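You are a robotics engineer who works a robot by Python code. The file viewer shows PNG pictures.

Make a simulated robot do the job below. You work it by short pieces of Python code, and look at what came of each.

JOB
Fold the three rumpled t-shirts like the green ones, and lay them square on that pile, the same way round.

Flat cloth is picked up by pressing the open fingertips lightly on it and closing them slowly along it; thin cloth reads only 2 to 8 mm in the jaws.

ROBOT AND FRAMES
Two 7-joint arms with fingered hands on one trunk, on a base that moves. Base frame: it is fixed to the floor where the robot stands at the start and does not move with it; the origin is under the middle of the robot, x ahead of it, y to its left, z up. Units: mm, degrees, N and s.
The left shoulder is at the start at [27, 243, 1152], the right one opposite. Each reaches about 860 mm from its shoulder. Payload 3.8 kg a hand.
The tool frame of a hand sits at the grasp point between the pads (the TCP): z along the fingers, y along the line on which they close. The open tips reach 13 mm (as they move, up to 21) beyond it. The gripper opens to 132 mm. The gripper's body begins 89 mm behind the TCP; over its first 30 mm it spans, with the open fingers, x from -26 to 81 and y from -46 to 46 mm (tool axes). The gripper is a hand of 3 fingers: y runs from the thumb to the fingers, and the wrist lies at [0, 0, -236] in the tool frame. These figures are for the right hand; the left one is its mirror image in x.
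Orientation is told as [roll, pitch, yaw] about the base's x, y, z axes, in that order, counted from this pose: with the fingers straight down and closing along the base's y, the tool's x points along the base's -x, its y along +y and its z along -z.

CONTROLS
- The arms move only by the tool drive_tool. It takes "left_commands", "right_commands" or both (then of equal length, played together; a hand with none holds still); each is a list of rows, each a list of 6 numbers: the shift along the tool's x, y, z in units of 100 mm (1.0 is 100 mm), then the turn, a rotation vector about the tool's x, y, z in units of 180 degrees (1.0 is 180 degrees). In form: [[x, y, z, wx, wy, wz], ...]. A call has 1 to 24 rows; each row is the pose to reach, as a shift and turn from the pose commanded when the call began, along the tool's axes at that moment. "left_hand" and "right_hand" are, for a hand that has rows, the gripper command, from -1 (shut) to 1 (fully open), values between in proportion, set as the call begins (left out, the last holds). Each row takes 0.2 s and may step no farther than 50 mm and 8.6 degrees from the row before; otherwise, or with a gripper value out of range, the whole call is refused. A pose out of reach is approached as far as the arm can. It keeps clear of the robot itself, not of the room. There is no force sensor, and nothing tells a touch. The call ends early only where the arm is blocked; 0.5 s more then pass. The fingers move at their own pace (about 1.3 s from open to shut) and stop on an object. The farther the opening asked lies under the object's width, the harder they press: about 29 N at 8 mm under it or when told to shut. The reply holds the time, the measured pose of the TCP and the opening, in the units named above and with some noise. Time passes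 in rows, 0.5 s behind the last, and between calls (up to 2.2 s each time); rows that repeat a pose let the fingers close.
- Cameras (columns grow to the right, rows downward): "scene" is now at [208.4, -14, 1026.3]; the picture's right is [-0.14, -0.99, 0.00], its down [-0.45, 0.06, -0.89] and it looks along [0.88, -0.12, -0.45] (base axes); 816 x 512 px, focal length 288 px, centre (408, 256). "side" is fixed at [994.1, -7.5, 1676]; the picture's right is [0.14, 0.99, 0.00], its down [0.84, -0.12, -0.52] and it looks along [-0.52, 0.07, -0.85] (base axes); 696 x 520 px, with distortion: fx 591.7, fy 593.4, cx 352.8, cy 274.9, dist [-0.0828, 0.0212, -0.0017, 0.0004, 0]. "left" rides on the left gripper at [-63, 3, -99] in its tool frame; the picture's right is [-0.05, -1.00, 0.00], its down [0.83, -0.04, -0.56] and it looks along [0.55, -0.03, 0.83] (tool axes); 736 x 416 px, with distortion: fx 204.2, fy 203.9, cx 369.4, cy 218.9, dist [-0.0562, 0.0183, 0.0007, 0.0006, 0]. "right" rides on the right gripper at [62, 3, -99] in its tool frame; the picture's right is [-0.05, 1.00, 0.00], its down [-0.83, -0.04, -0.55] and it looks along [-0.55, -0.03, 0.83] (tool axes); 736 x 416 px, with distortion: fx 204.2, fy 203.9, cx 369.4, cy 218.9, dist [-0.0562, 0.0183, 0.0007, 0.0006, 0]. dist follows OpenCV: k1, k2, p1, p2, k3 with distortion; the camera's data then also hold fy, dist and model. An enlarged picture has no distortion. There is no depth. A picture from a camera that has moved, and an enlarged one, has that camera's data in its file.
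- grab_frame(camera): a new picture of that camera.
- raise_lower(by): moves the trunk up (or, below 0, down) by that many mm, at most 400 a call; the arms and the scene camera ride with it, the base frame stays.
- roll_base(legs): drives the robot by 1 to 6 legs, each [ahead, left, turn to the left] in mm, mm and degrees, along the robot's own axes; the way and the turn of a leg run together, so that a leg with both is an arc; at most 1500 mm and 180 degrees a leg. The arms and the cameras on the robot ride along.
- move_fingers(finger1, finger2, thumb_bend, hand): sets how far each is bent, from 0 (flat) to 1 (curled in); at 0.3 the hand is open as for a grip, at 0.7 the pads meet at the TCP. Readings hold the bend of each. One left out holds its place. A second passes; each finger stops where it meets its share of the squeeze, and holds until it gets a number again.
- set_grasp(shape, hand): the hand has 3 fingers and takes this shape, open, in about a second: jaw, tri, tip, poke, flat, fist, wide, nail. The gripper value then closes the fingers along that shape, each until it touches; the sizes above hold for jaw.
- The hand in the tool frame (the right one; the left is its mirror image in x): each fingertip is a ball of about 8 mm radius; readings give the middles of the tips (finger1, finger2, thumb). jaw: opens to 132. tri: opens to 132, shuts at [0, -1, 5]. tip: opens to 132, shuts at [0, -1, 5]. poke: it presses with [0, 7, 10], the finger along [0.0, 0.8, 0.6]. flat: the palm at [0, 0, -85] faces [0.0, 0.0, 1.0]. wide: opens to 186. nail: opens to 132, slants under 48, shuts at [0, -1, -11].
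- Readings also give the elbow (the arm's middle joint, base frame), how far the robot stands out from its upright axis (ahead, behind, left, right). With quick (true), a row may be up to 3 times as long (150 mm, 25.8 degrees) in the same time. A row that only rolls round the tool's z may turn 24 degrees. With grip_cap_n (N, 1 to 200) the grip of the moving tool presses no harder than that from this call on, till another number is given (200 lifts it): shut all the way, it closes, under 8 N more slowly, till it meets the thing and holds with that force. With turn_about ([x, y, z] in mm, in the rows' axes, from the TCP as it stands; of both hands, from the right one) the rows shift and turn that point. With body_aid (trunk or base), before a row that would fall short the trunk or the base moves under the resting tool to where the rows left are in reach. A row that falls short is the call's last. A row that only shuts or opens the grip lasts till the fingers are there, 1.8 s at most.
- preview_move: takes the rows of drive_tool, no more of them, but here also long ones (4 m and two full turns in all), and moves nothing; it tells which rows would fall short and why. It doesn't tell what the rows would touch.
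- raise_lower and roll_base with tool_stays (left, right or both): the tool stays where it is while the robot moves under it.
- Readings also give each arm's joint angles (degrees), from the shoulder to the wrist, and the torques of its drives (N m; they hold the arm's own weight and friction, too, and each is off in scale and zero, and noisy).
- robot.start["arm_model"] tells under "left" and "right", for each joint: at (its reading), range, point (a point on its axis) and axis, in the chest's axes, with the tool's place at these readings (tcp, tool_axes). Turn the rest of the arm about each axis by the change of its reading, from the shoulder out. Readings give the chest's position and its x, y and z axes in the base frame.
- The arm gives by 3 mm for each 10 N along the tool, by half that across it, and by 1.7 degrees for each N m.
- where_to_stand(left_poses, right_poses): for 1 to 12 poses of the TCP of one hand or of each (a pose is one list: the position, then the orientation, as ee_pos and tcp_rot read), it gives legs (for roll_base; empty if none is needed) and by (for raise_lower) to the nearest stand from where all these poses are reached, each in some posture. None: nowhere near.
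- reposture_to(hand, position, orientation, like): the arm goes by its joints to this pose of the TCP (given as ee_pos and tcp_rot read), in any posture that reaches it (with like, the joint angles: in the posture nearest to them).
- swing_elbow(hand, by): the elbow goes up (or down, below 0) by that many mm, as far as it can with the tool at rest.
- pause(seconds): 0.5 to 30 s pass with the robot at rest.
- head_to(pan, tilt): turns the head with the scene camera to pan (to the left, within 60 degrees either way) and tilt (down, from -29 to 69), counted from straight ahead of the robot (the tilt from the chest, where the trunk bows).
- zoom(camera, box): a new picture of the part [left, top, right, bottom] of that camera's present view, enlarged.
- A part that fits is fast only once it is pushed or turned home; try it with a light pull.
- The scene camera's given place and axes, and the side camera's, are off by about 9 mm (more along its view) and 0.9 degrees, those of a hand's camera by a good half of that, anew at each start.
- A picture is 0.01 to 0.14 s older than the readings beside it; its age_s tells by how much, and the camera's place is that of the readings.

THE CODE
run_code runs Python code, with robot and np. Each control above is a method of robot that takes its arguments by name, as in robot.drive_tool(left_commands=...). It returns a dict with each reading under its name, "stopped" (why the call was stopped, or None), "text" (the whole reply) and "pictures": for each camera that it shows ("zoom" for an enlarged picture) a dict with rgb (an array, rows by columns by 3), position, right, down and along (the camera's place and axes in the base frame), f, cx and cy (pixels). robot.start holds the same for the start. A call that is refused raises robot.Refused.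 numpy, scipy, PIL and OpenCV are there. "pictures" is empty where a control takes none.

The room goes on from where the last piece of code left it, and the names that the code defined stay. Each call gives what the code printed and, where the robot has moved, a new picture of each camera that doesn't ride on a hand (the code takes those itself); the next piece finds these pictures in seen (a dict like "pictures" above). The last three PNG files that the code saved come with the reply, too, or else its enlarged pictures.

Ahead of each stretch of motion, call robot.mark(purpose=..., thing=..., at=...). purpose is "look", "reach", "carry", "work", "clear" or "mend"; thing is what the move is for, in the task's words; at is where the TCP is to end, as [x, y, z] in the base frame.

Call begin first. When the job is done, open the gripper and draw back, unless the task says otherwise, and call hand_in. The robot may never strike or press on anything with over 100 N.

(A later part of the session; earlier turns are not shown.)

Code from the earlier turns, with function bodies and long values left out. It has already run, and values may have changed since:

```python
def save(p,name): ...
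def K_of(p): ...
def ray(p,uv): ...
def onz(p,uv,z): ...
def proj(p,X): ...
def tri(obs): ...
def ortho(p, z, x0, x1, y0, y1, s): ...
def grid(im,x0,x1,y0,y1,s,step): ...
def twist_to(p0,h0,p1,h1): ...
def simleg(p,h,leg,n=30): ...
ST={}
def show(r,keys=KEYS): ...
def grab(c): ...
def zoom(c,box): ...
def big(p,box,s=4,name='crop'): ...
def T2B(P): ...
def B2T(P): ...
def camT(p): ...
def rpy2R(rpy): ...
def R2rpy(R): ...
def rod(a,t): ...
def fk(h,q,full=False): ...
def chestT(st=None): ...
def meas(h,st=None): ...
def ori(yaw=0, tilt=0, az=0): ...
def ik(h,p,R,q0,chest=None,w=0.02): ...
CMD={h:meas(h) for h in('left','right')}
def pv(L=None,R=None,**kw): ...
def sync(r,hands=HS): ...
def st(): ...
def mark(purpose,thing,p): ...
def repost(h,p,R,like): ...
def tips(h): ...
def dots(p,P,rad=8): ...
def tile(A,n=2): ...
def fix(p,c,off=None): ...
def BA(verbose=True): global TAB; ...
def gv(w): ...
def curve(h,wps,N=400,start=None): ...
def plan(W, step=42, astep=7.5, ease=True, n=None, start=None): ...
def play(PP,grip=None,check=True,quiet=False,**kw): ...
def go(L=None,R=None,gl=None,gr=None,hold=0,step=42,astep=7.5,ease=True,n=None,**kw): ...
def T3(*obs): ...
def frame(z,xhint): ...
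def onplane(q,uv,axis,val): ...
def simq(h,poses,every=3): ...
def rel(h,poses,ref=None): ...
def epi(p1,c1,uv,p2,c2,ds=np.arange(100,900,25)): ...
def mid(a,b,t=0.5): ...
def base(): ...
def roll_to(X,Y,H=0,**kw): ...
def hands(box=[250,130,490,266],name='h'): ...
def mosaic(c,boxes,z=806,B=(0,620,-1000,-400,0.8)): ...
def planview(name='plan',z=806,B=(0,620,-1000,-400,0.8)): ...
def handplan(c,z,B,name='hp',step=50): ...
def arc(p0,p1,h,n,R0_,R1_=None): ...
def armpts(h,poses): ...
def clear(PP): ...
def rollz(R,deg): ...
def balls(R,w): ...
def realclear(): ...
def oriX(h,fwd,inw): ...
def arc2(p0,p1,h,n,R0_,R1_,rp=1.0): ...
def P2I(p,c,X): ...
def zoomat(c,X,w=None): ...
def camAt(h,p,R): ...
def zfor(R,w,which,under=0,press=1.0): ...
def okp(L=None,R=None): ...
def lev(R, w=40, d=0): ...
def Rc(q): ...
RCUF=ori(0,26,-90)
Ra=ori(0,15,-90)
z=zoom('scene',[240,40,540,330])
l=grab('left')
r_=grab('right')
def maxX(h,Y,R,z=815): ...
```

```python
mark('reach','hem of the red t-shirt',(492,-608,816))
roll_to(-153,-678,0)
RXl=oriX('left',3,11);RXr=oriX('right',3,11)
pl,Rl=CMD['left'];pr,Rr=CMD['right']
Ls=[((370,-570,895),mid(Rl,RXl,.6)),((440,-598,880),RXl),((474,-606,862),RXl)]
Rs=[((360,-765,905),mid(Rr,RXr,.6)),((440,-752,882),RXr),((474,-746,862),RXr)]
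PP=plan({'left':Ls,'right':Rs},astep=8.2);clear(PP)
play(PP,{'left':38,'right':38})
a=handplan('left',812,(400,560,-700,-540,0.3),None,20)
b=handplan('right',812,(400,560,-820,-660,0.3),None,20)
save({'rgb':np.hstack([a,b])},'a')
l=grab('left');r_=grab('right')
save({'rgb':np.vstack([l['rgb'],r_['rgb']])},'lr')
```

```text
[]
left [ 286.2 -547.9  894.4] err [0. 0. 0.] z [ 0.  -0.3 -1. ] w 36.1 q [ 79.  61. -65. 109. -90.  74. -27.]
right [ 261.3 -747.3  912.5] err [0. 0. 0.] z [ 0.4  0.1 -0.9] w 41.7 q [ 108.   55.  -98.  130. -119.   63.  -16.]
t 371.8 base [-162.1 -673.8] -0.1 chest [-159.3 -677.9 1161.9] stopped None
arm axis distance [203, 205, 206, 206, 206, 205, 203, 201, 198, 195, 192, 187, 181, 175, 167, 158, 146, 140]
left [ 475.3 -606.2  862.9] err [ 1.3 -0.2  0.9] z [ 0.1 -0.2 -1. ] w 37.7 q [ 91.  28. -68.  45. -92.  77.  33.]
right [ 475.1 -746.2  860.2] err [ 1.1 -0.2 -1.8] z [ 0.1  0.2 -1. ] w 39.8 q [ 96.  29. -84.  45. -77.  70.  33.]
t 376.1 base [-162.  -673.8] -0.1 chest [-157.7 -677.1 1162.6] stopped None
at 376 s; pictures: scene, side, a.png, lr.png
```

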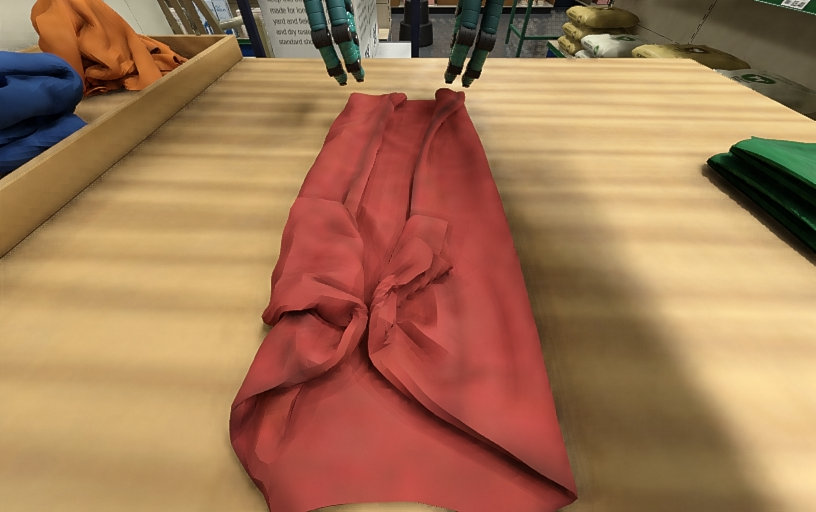

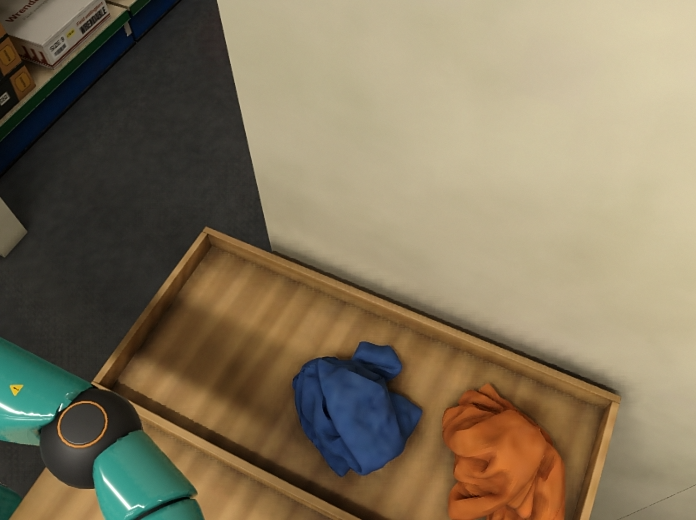

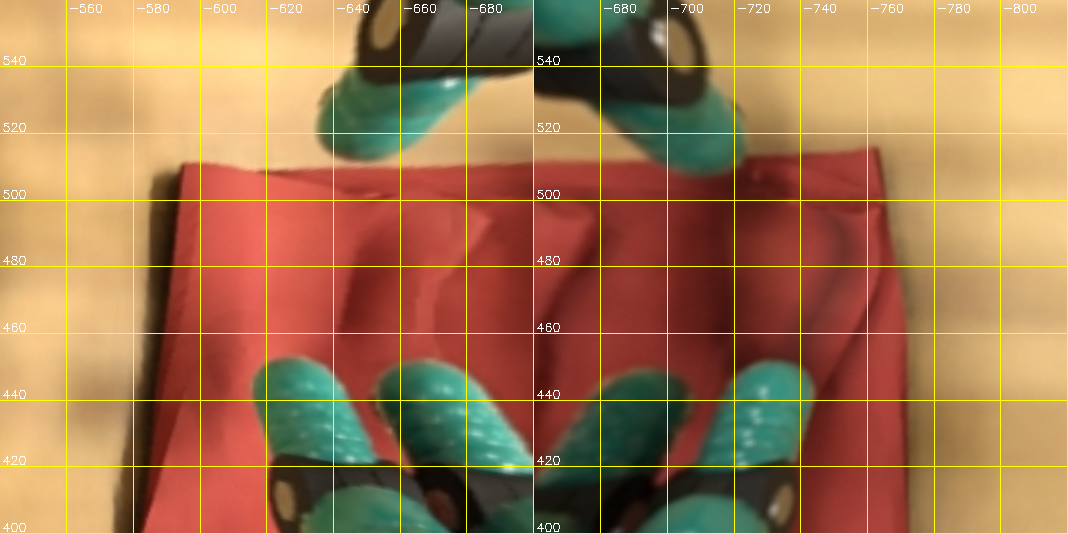

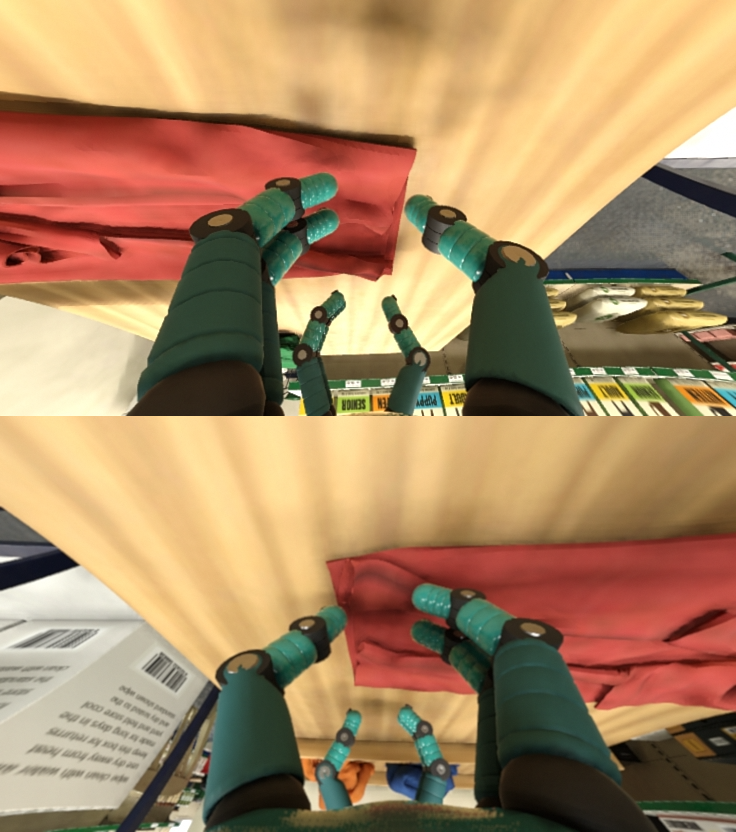

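```python
for fw in (3,4,5,6):
    RXl=oriX('left',fw,10);RXr=oriX('right',fw+1,10)
    ok=okp([((491,-614,814),RXl)],[((494,-743,814),RXr)]);print(fw,ok)
    if ok: break
print(balls(RXl,38).round(1),balls(RXr,38).round(1))
go(L=[((487,-612,838),RXl),((490,-614,815),RXl)],R=[((489,-744,838),RXr),((493,-743,815),RXr)],step=18)
go(L=[((478,-614,815),RXl)],R=[((480,-743,815),RXr)],gl=0,gr=0,n=3,hold=3,grip_cap_n=7)
hands(name='h0')
mark('work','red t-shirt',(40,-614,840))
go(L=[((470,-614,850),RXl)],R=[((472,-743,850),RXr)],gl=0,gr=0,step=12,grip_cap_n=12)
hands()
z=zoom('scene',[300,40,500,165]);save(z,'z')
```

```text
3 True
[[-26.8 -12.7  -4.2]
 [-26.6  10.9  -8.4]
 [ 28.2  -0.7  -2.5]] [[-26.4 -10.9  -8.9]
 [-26.7  12.7  -4.7]
 [ 28.2   0.7  -2. ]]
left [ 489.5 -614.5  819.1] err [-0.5 -0.5  4.1] z [ 0.1 -0.2 -1. ] w 38.3 q [ 92.  13. -68.  17. -91.  74.  19.]
right [ 492.3 -743.4  821. ] err [-0.7 -0.4  6. ] z [ 0.1  0.2 -1. ] w 39.9 q [ 94.  17. -83.  23. -76.  70.  22.]
t 377.4 base [-162.  -673.8] -0.1 chest [-160.6 -678.2 1163.1] stopped None
left [ 479.8 -614.6  819.2] err [ 1.8 -0.6  4.2] z [ 0.1 -0.2 -1. ] w 0.0 q [ 89.  20. -69.  33. -92.  74.  28.]
right [ 479.3 -742.7  818.1] err [-0.7  0.3  3.1] z [ 0.1  0.2 -1. ] w 1.3 q [ 93.  23. -84.  37. -78.  68.  29.]
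t 379.1 base [-161.9 -673.8] -0.1 chest [-160.2 -677.9 1162.7] stopped None
left [ 472.6 -614.2  851.1] err [ 2.6 -0.2  1.1] z [ 0.1 -0.2 -1. ] w 0.0 q [ 90.  26. -69.  44. -92.  76.  34.]
right [ 472.8 -742.9  848.9] err [ 0.8  0.1 -1.1] z [ 0.1  0.2 -1. ] w 0.0 q [ 96.  29. -85.  47. -79.  68.  35.]
t 381.3 base [-161.9 -673.8] -0.1 chest [-158.5 -678.  1163.5] stopped None
at 381 s; pictures: scene, side, h0.png, h.png, z.png
```

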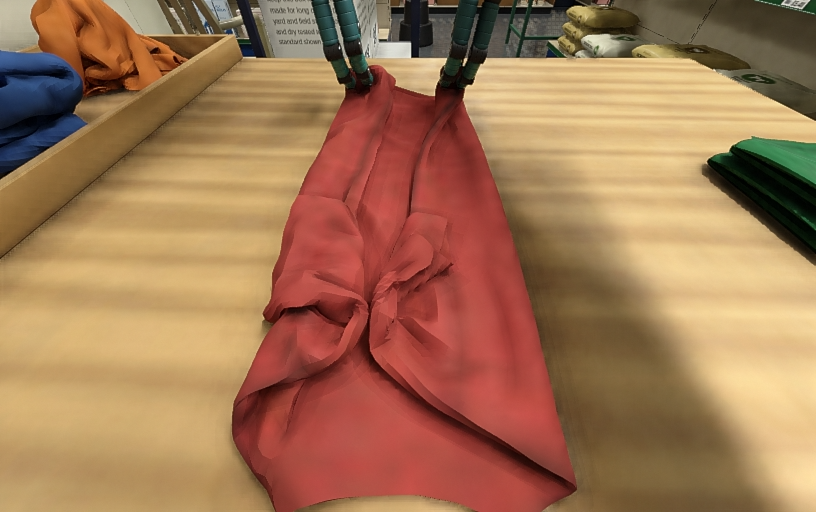

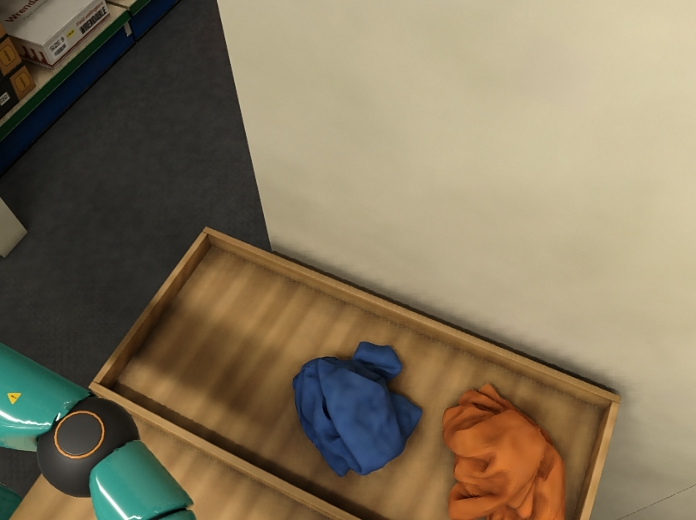

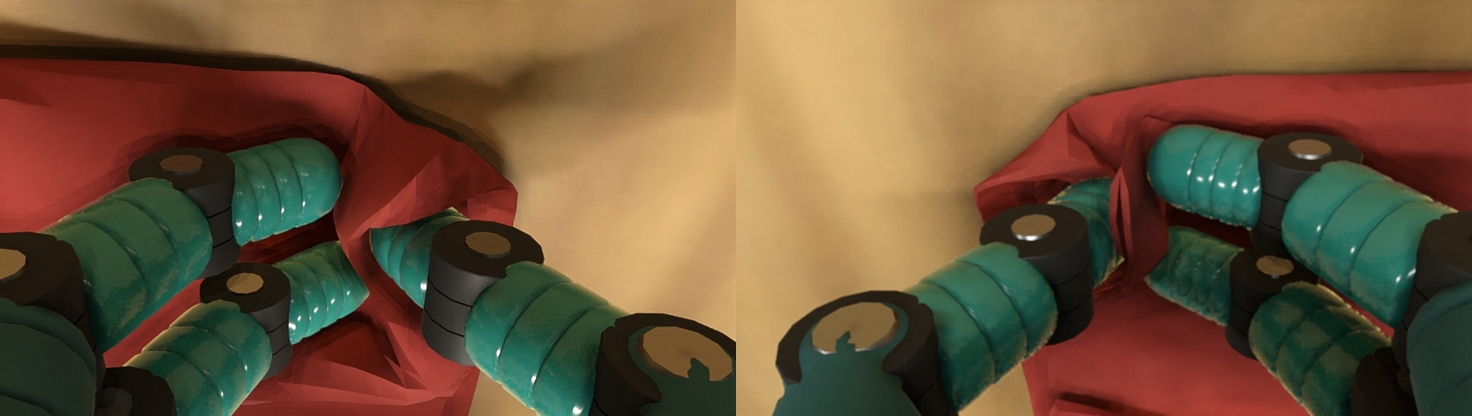

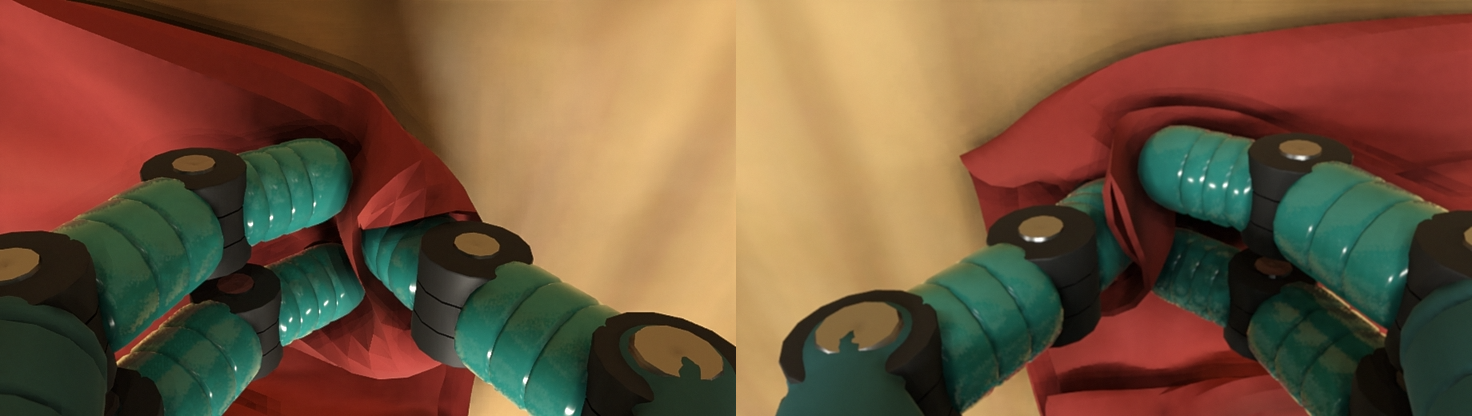

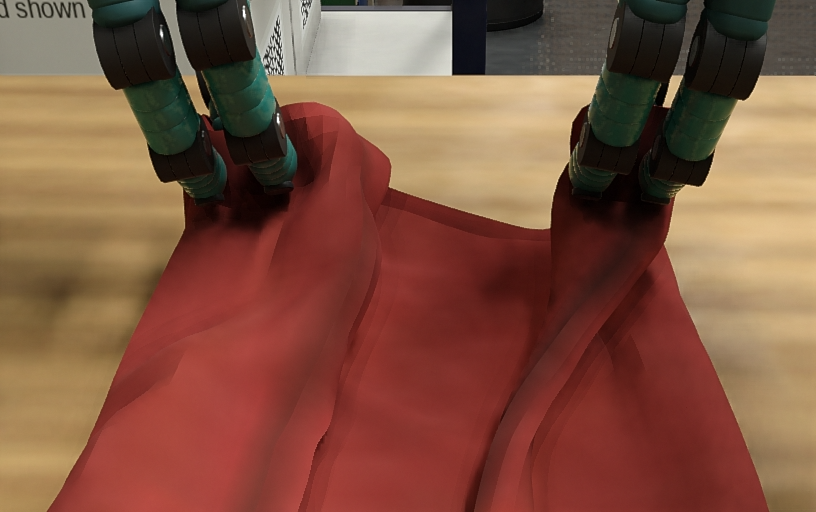

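```python
mark('mend','right hem corner of the red t-shirt',(484,-745,818))
go(L=[((470,-614,838),RXl)],R=[((482,-743,826),RXr)],step=14,quiet=True)
go(R=[((484,-743,828),RXr)],gr=44,n=1,hold=2,quiet=True)
go(R=[((483,-743,852),RXr)],step=14,quiet=True)
r=robot.move_fingers(finger1=0.66,finger2=0.66,thumb_bend=0.48,hand='right');sync(r,())
print(r['text'])
p,R=meas('right');print((tips('right')-p)@R,(tips('right')-p))
b=handplan('right',812,(400,560,-820,-660,0.3),'b',20)
z=zoom('scene',[300,40,500,165]);save(z,'z')
```

```text
t: 386.3
left_ee_pos: [1123.6, -125.8, 837.7]
left_tcp_rot: [-2.8, 9.9, 145.8]
left_grip_width: 0.0
left_shape: jaw
left_bend: [0.68, 0.69, 0.7]
left_fingertips: [[-12.0, 11.7, 4.1], [11.5, 7.7, 6.0], [0.0, -6.9, 5.3]]
left_joint angles: [89.5, 25.3, -69.0, 43.0, -92.4, 75.2, 33.6]
left_joint torques: [18.79, 5.02, 4.27, 0.86, 0.13, -0.12, -0.03]
left_elbow: [816.2, -244.1, 1110.0]
right_ee_pos: [1236.1, -188.5, 852.7]
right_tcp_rot: [-4.1, -9.9, 147.3]
right_grip_width: 48.0
right_shape: fingers
right_bend: [0.64, 0.64, 0.48]
right_fingertips: [[12.6, 16.9, 5.9], [-12.1, 16.6, 6.6], [0.2, -45.2, 4.2]]
right_joint angles: [96.0, 25.9, -83.9, 40.7, -77.8, 69.8, 31.6]
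right_joint torques: [18.26, 4.87, 3.86, -0.43, 0.2, -0.03, 0.1]
right_elbow: [1234.1, -517.7, 1138.3]
trunk travel left (down, up): [-458.0, 23.0]
robot x, y, heading: [822.6, -687.7, 56.3]
stands out: [715.0, 280.0, 322.0, 319.0]
chest position: [827.9, -687.1, 1163.5]
chest axes: [[0.5388, 0.8103, -0.2305], [-0.8327, 0.5537, 0.0], [0.1276, 0.1919, 0.9731]]
head pan, tilt: [0.1, 50.0]
[[ 12.6  16.9   5.9]
 [-12.1  16.6   6.6]
 [  0.2 -45.2   4.2]] [[-16.3 -11.4  -9.2]
 [-16.3  13.   -5.6]
 [ 45.4   0.7  -1. ]]
at 386 s; pictures: scene, side, b.png, z.png
```

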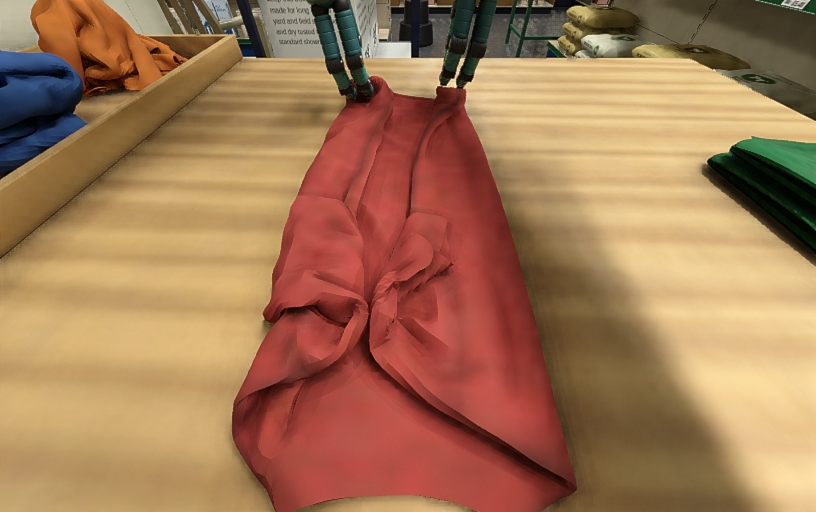

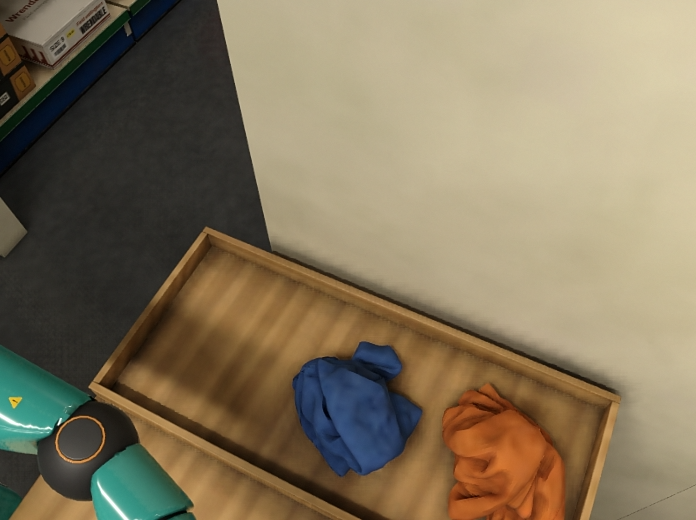

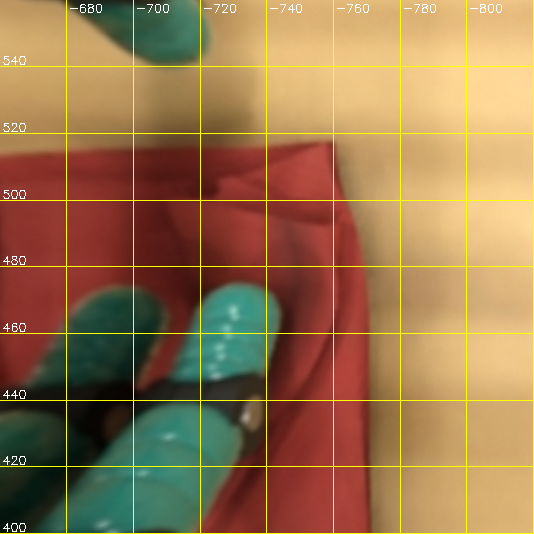

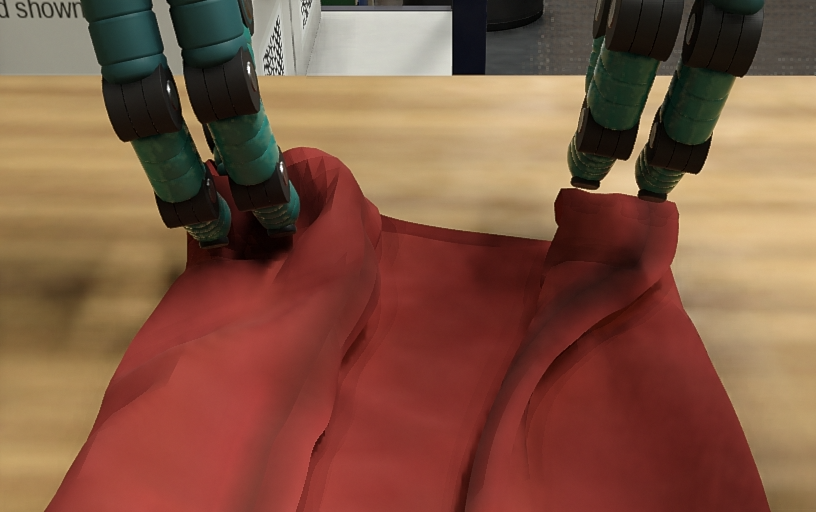

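```python
r=robot.move_fingers(finger1=0.79,finger2=0.79,hand='right');sync(r,())
print(ST['right_bend'],ST['right_fingertips'])
for fw in (0,1,2,3):
    R=oriX('right',fw,7);t=np.array(ST['right_fingertips'])@R.T
    print(fw,t.round(1).tolist(),[x for x in range(470,492,2) if okp(R=[((x,-744,813),R)])][-1:])
```

```text
[0.78, 0.78, 0.48] [[11.2, -5.5, -5.2], [-11.7, -5.0, -4.6], [0.2, -45.2, 4.2]]
0 [[5.5, -11.8, 3.8], [5.0, 11.1, 6.0], [45.2, 0.3, -4.2]] [482]
1 [[5.4, -11.8, 3.9], [4.9, 11.1, 6.1], [45.3, 0.3, -3.4]] [486]
2 [[5.4, -11.8, 4.0], [4.8, 11.1, 6.2], [45.3, 0.3, -2.6]] [490]
3 [[5.3, -11.8, 4.1], [4.7, 11.1, 6.2], [45.4, 0.3, -1.8]] [490]
at 388 s; pictures: scene, side
```

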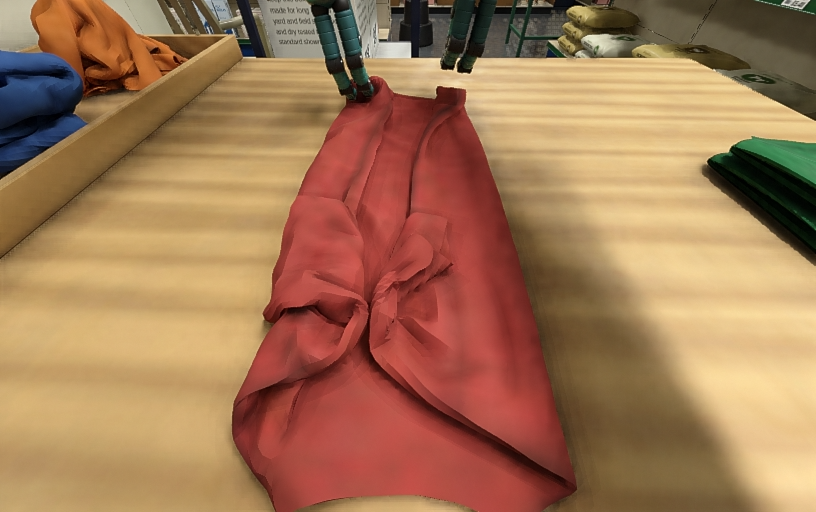

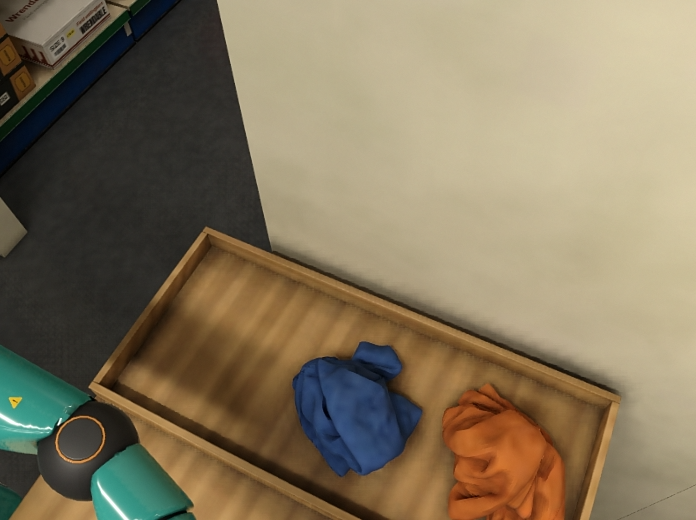

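```python
RXr2=oriX('right',3,7)
go(R=[((483,-743,830),RXr2),((483,-742,810),RXr2)],step=14)
r=robot.move_fingers(thumb_bend=0.72,hand='right');sync(r,())
print(ST['right_bend'],ST['right_fingertips'])
z0=zoom('right',[250,130,490,266]);save(z0,'z0')
go(L=[((468,-614,850),RXl)],R=[((476,-742,845),RXr2)],step=12)
print(ST['right_bend'],ST['right_fingertips'])
hands()
z=zoom('scene',[300,40,500,165]);save(z,'z')
```

```text
left [ 472.4 -613.5  837.6] err [ 2.4  0.5 -0.4] z [ 0.1 -0.2 -1. ] w 0.0 q [ 90.  25. -69.  43. -92.  75.  34.]
right [ 483.8 -741.4  811.9] err [0.8 0.6 1.9] z [ 0.1  0.1 -1. ] w 26.4 q [ 94.  18. -85.  28. -79.  70.  27.]
t 389.1 base [-161.9 -673.8] -0.1 chest [-158.8 -677.8 1163.6] stopped None
[0.79, 0.79, 0.44] [[11.9, -7.1, -7.6], [-11.9, -6.6, -7.3], [0.5, -33.4, 2.7]]
left [ 471.  -613.   851.2] err [3.  1.  1.2] z [ 0.1 -0.2 -1. ] w 0.0 q [ 90.  27. -69.  45. -92.  76.  35.]
right [ 475.9 -742.4  844.8] err [-0.1 -0.4 -0.2] z [ 0.1  0.1 -1. ] w 13.6 q [ 96.  24. -85.  39. -79.  72.  33.]
t 391.4 base [-161.9 -673.8] -0.1 chest [-158.5 -677.8 1163.5] stopped None
[0.79, 0.79, 0.44] [[11.9, -7.1, -7.6], [-11.9, -6.6, -7.3], [0.3, -31.3, 3.3]]
at 391 s; pictures: scene, side, z0.png, h.png, z.png
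```

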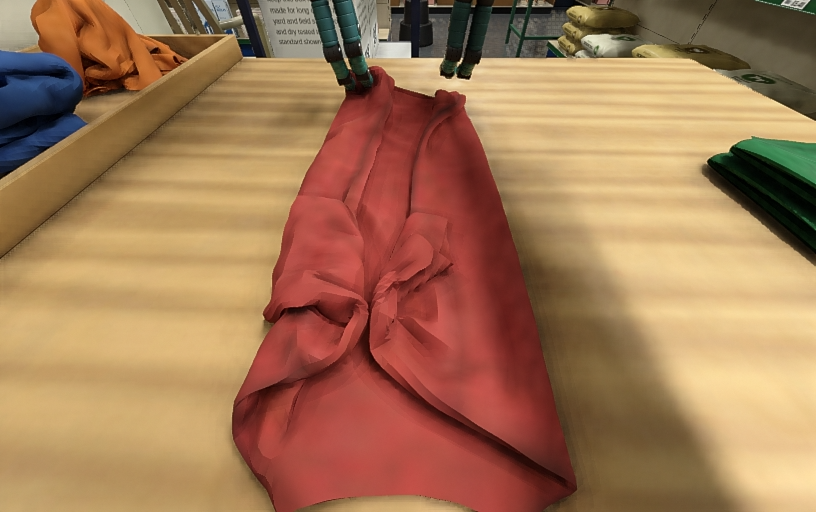

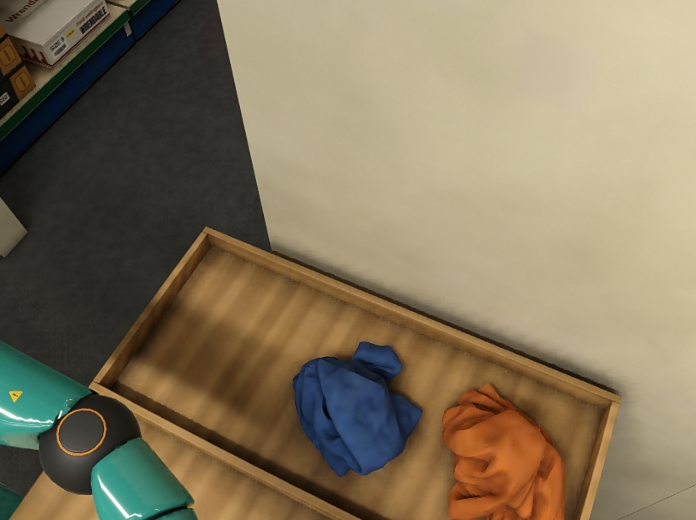

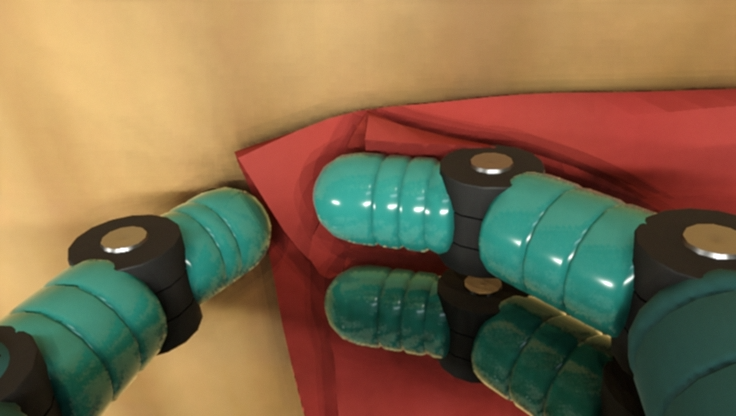

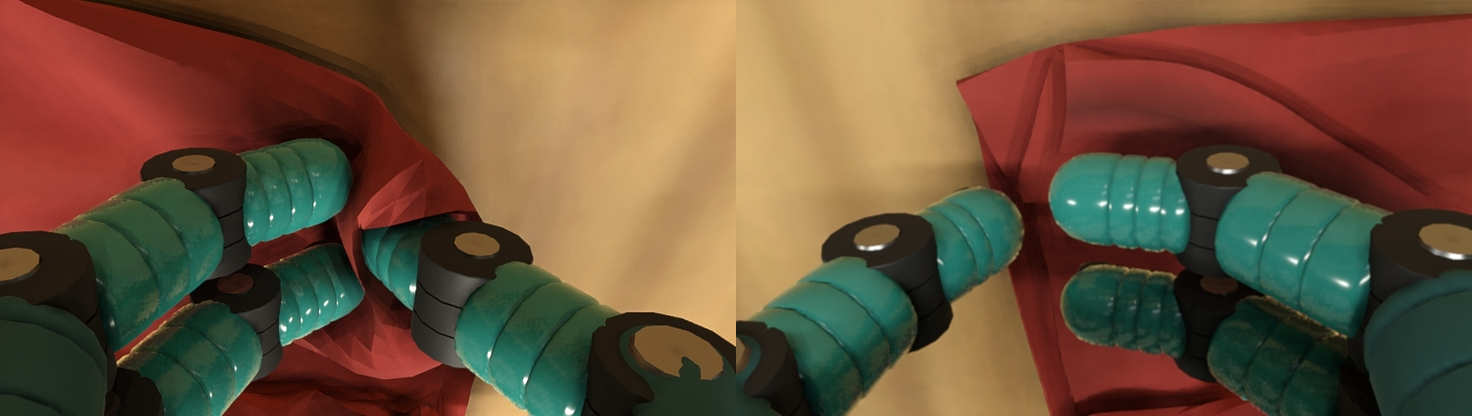

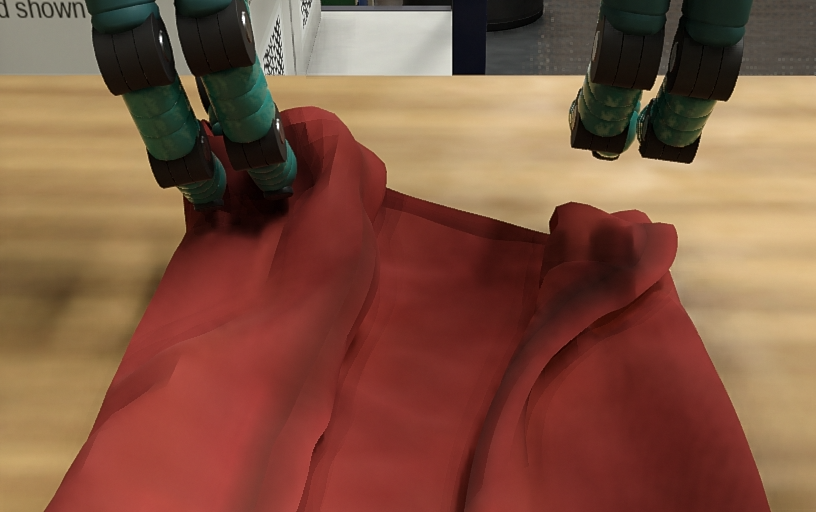

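```python
r=robot.move_fingers(finger1=0.75,finger2=0.75,thumb_bend=0.46,hand='right');sync(r,())
print(ST['right_bend'],ST['right_fingertips'])
t=np.array(ST['right_fingertips'])@RXr2.T;print(t.round(1))
x=527-t[2,0];zz=809.7-t[2,2];print(x,zz)
go(L=[((470,-614,846),RXl),((470,-614,842),RXl)],R=[((x,-742,830),RXr2),((x,-741,zz),RXr2)],step=14)
go(R=[((x-1,-741,zz),RXr2)],gr=0,n=2,hold=5,grip_cap_n=7)
print(ST['right_bend'],ST['right_fingertips'])
z0=zoom('right',[250,130,490,266]);save(z0,'z0')
z=zoom('scene',[300,40,500,165]);save(z,'z')
```

```text
[0.75, 0.75, 0.48] [[11.7, -0.9, -1.5], [-12.5, -1.1, -0.8], [-0.2, -48.0, 3.6]]
[[  0.9 -11.8   0.1]
 [  1.   12.3   2.4]
 [ 48.1   0.6  -1. ]]
478.8800528944442 810.7318028810873
left [ 471.4 -614.5  841.6] err [ 1.4 -0.5 -0.4] z [ 0.1 -0.2 -1. ] w 0.0 q [ 90.  26. -69.  43. -92.  76.  34.]
right [ 480.7 -739.3  812.4] err [1.8 1.7 1.7] z [ 0.1  0.1 -1. ] w 33.9 q [ 94.  19. -85.  30. -79.  70.  28.]
t 393.7 base [-162.  -673.8] -0.1 chest [-160.  -678.1 1162.7] stopped None
left [ 471.1 -614.4  842. ] err [ 1.1 -0.4  0. ] z [ 0.1 -0.2 -1. ] w 0.0 q [ 90.  26. -69.  43. -92.  76.  34.]
right [ 479.7 -739.6  816.1] err [1.9 1.4 5.4] z [ 0.1  0.1 -1. ] w 3.2 q [ 94.  20. -85.  32. -79.  70.  30.]
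t 396.2 base [-161.9 -673.8] -0.1 chest [-160.3 -678.  1162.6] stopped None
[0.74, 0.73, 0.64] [[12.2, -1.6, 2.5], [-12.7, -1.0, 4.2], [-0.4, -20.1, 4.8]]
at 396 s; pictures: scene, side, z0.png, z.png
```

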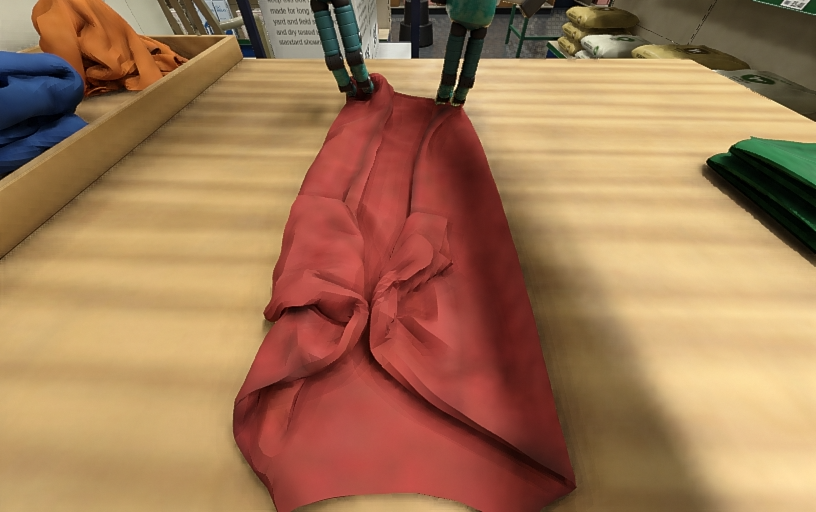

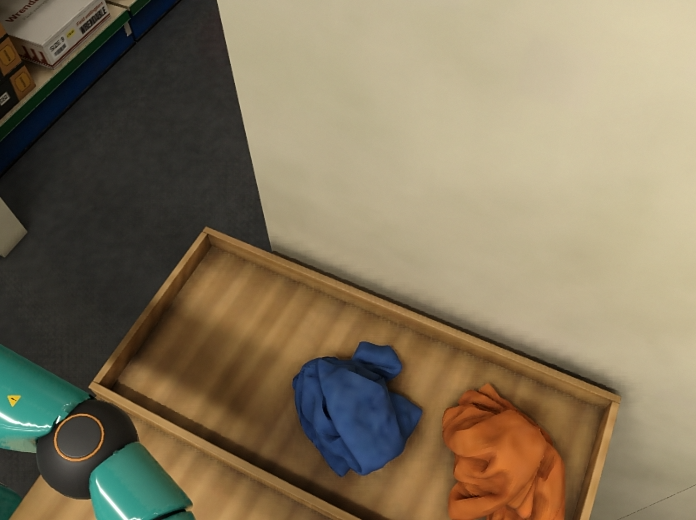

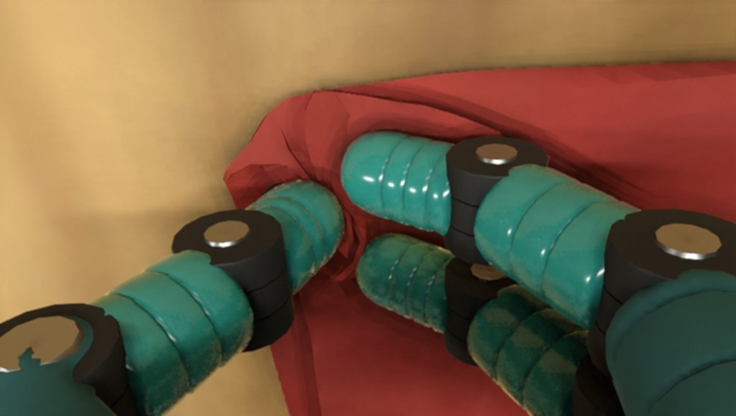

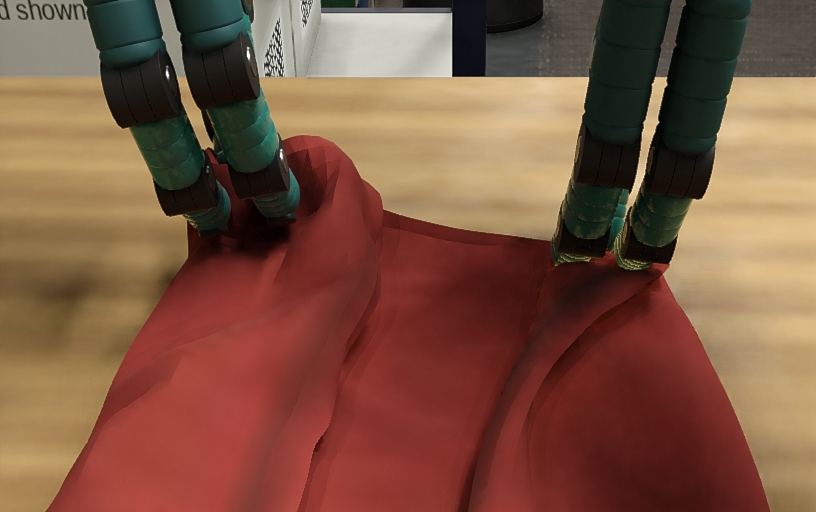

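```python
mark('work','red t-shirt',(40,-614,840))
go(L=[((462,-614,862),RXl)],R=[((464,-742,858),RXr2)],gl=0,gr=0,step=12,grip_cap_n=12)
print(ST['right_bend'],ST['right_fingertips'])
hands()
z=zoom('scene',[300,20,520,158]);save(z,'z')
l=grab('left');r_=grab('right')
save({'rgb':np.vstack([l['rgb'],r_['rgb']])},'lr')
```

```text
left [ 464.8 -614.   862.5] err [2.8 0.  0.5] z [ 0.1 -0.2 -1. ] w 0.0 q [ 90.  29. -69.  50. -92.  77.  38.]
right [ 464.1 -741.2  857.8] err [ 0.1  0.8 -0.2] z [ 0.1  0.1 -1. ] w 0.0 q [ 97.  28. -86.  48. -80.  71.  38.]
t 398.0 base [-161.9 -673.8] -0.1 chest [-157.3 -677.9 1162.7] stopped None
[0.76, 0.74, 0.66] [[11.6, -6.7, 2.0], [-12.0, -1.8, 4.4], [0.1, -13.0, 3.1]]
at 401 s; pictures: scene, side, h.png, z.png, lr.png
```

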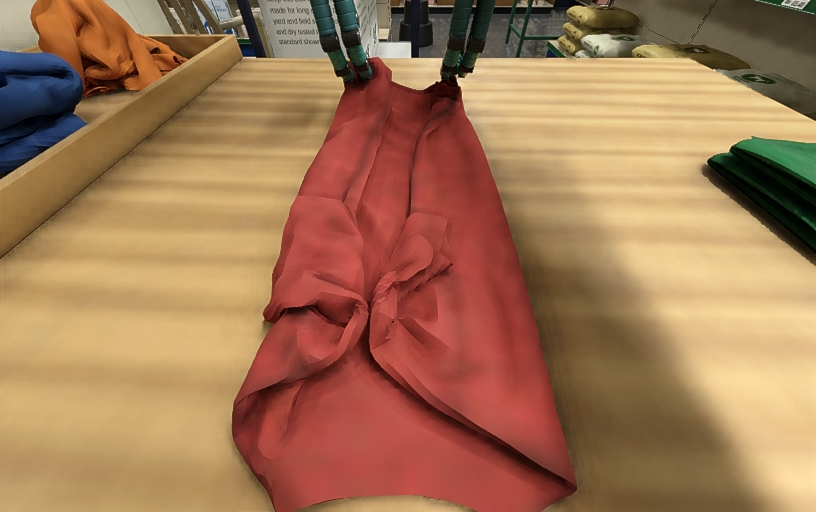

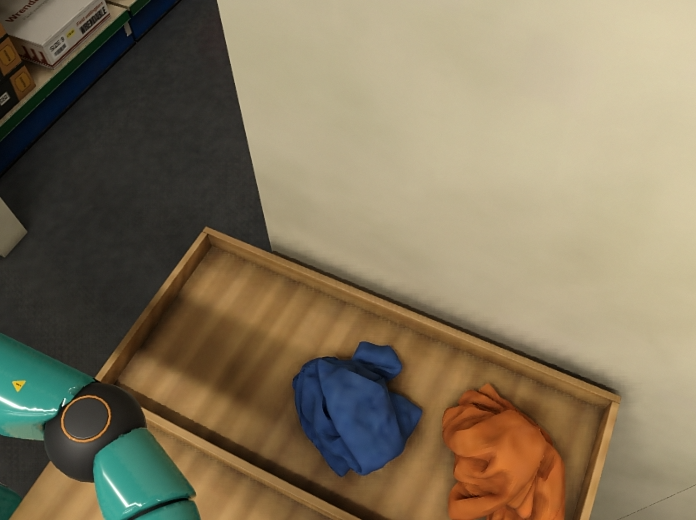

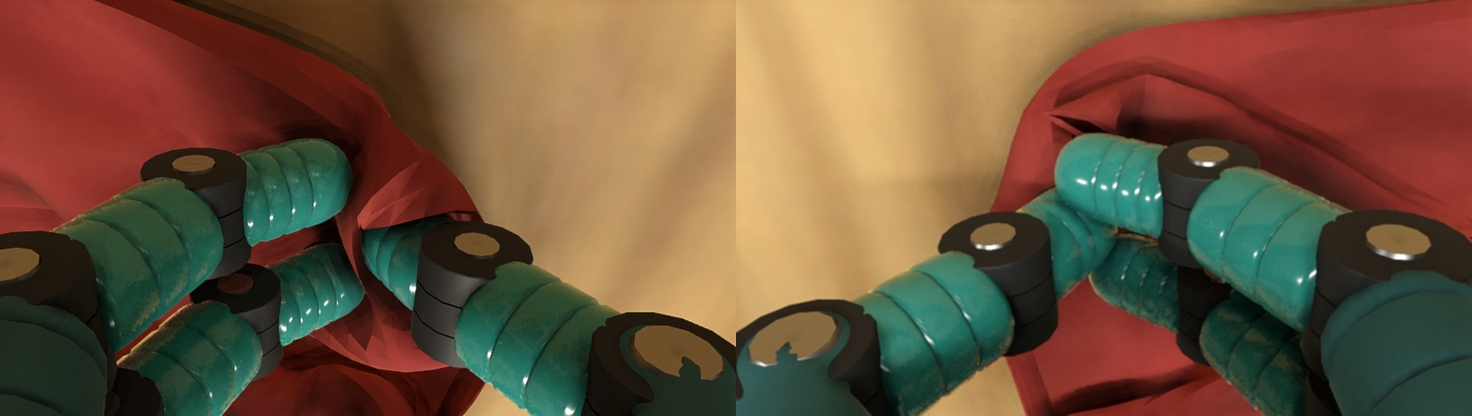

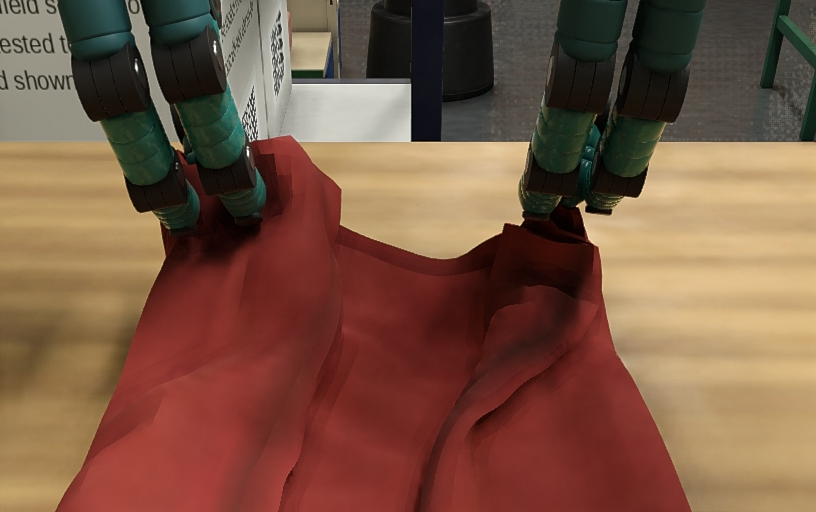

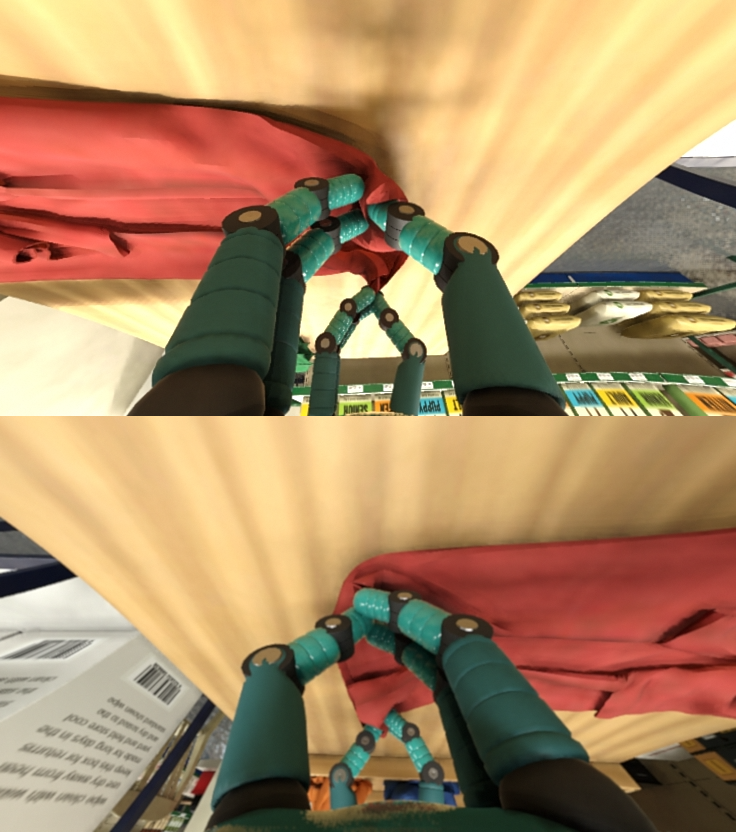

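```python
z=zoomat('scene',(470,-742,845),90);save(z,'z')
z1=zoom('left',[320,245,443,315]);save(z1,'z1')
```

```text
at 402 s; pictures: z.png, z1.png
```

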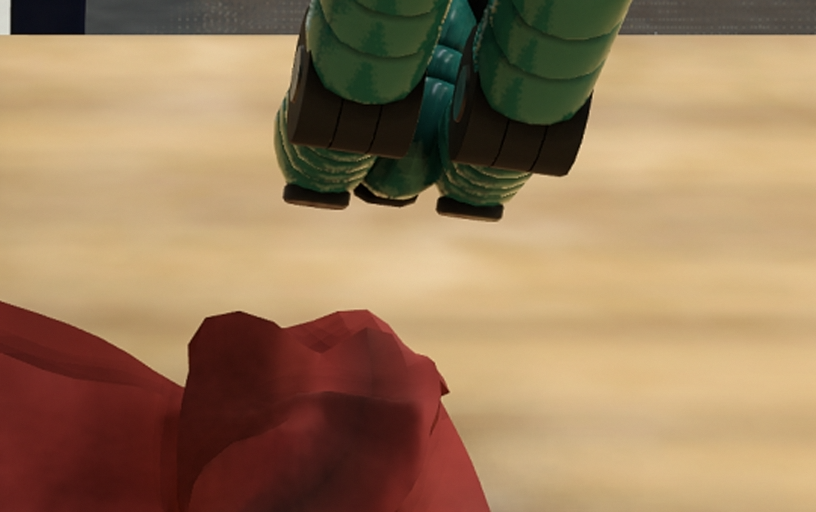

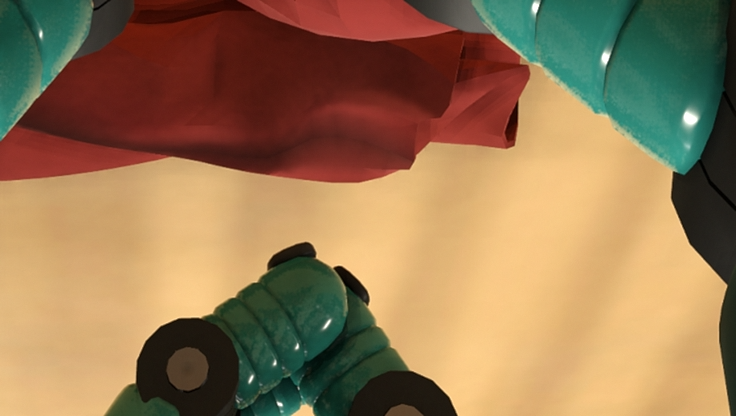

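```python
mark('mend','right hem corner of the red t-shirt',(484,-738,820))
go(L=[((438,-618,892),RXl)],R=[((478,-742,862),RXr2)],gr=46,step=12)
print(ST['right_bend'],ST['right_fingertips'])
z=zoom('scene',[300,20,520,158]);save(z,'z')
z1=zoom('right',[250,90,490,316]);save(z1,'z1')
b=handplan('right',812,(400,560,-820,-660,0.3),'b',20)
```

```text
left [ 441.2 -616.5  892.2] err [3.2 1.5 0.2] z [ 0.1 -0.2 -1. ] w 0.0 q [ 91.  34. -68.  62. -92.  79.  45.]
right [ 478.2 -740.5  860.7] err [ 0.2  1.5 -1.3] z [ 0.1  0.1 -1. ] w 46.2 q [ 98.  25. -85.  40. -79.  73.  34.]
t 403.3 base [-161.9 -673.8] -0.1 chest [-157.3 -677.9 1162.7] stopped None
[0.56, 0.56, 0.56] [[11.7, 31.4, 4.8], [-12.3, 30.7, 4.8], [0.4, -31.3, 4.9]]
at 403 s; pictures: scene, side, z.png, z1.png, b.png
```

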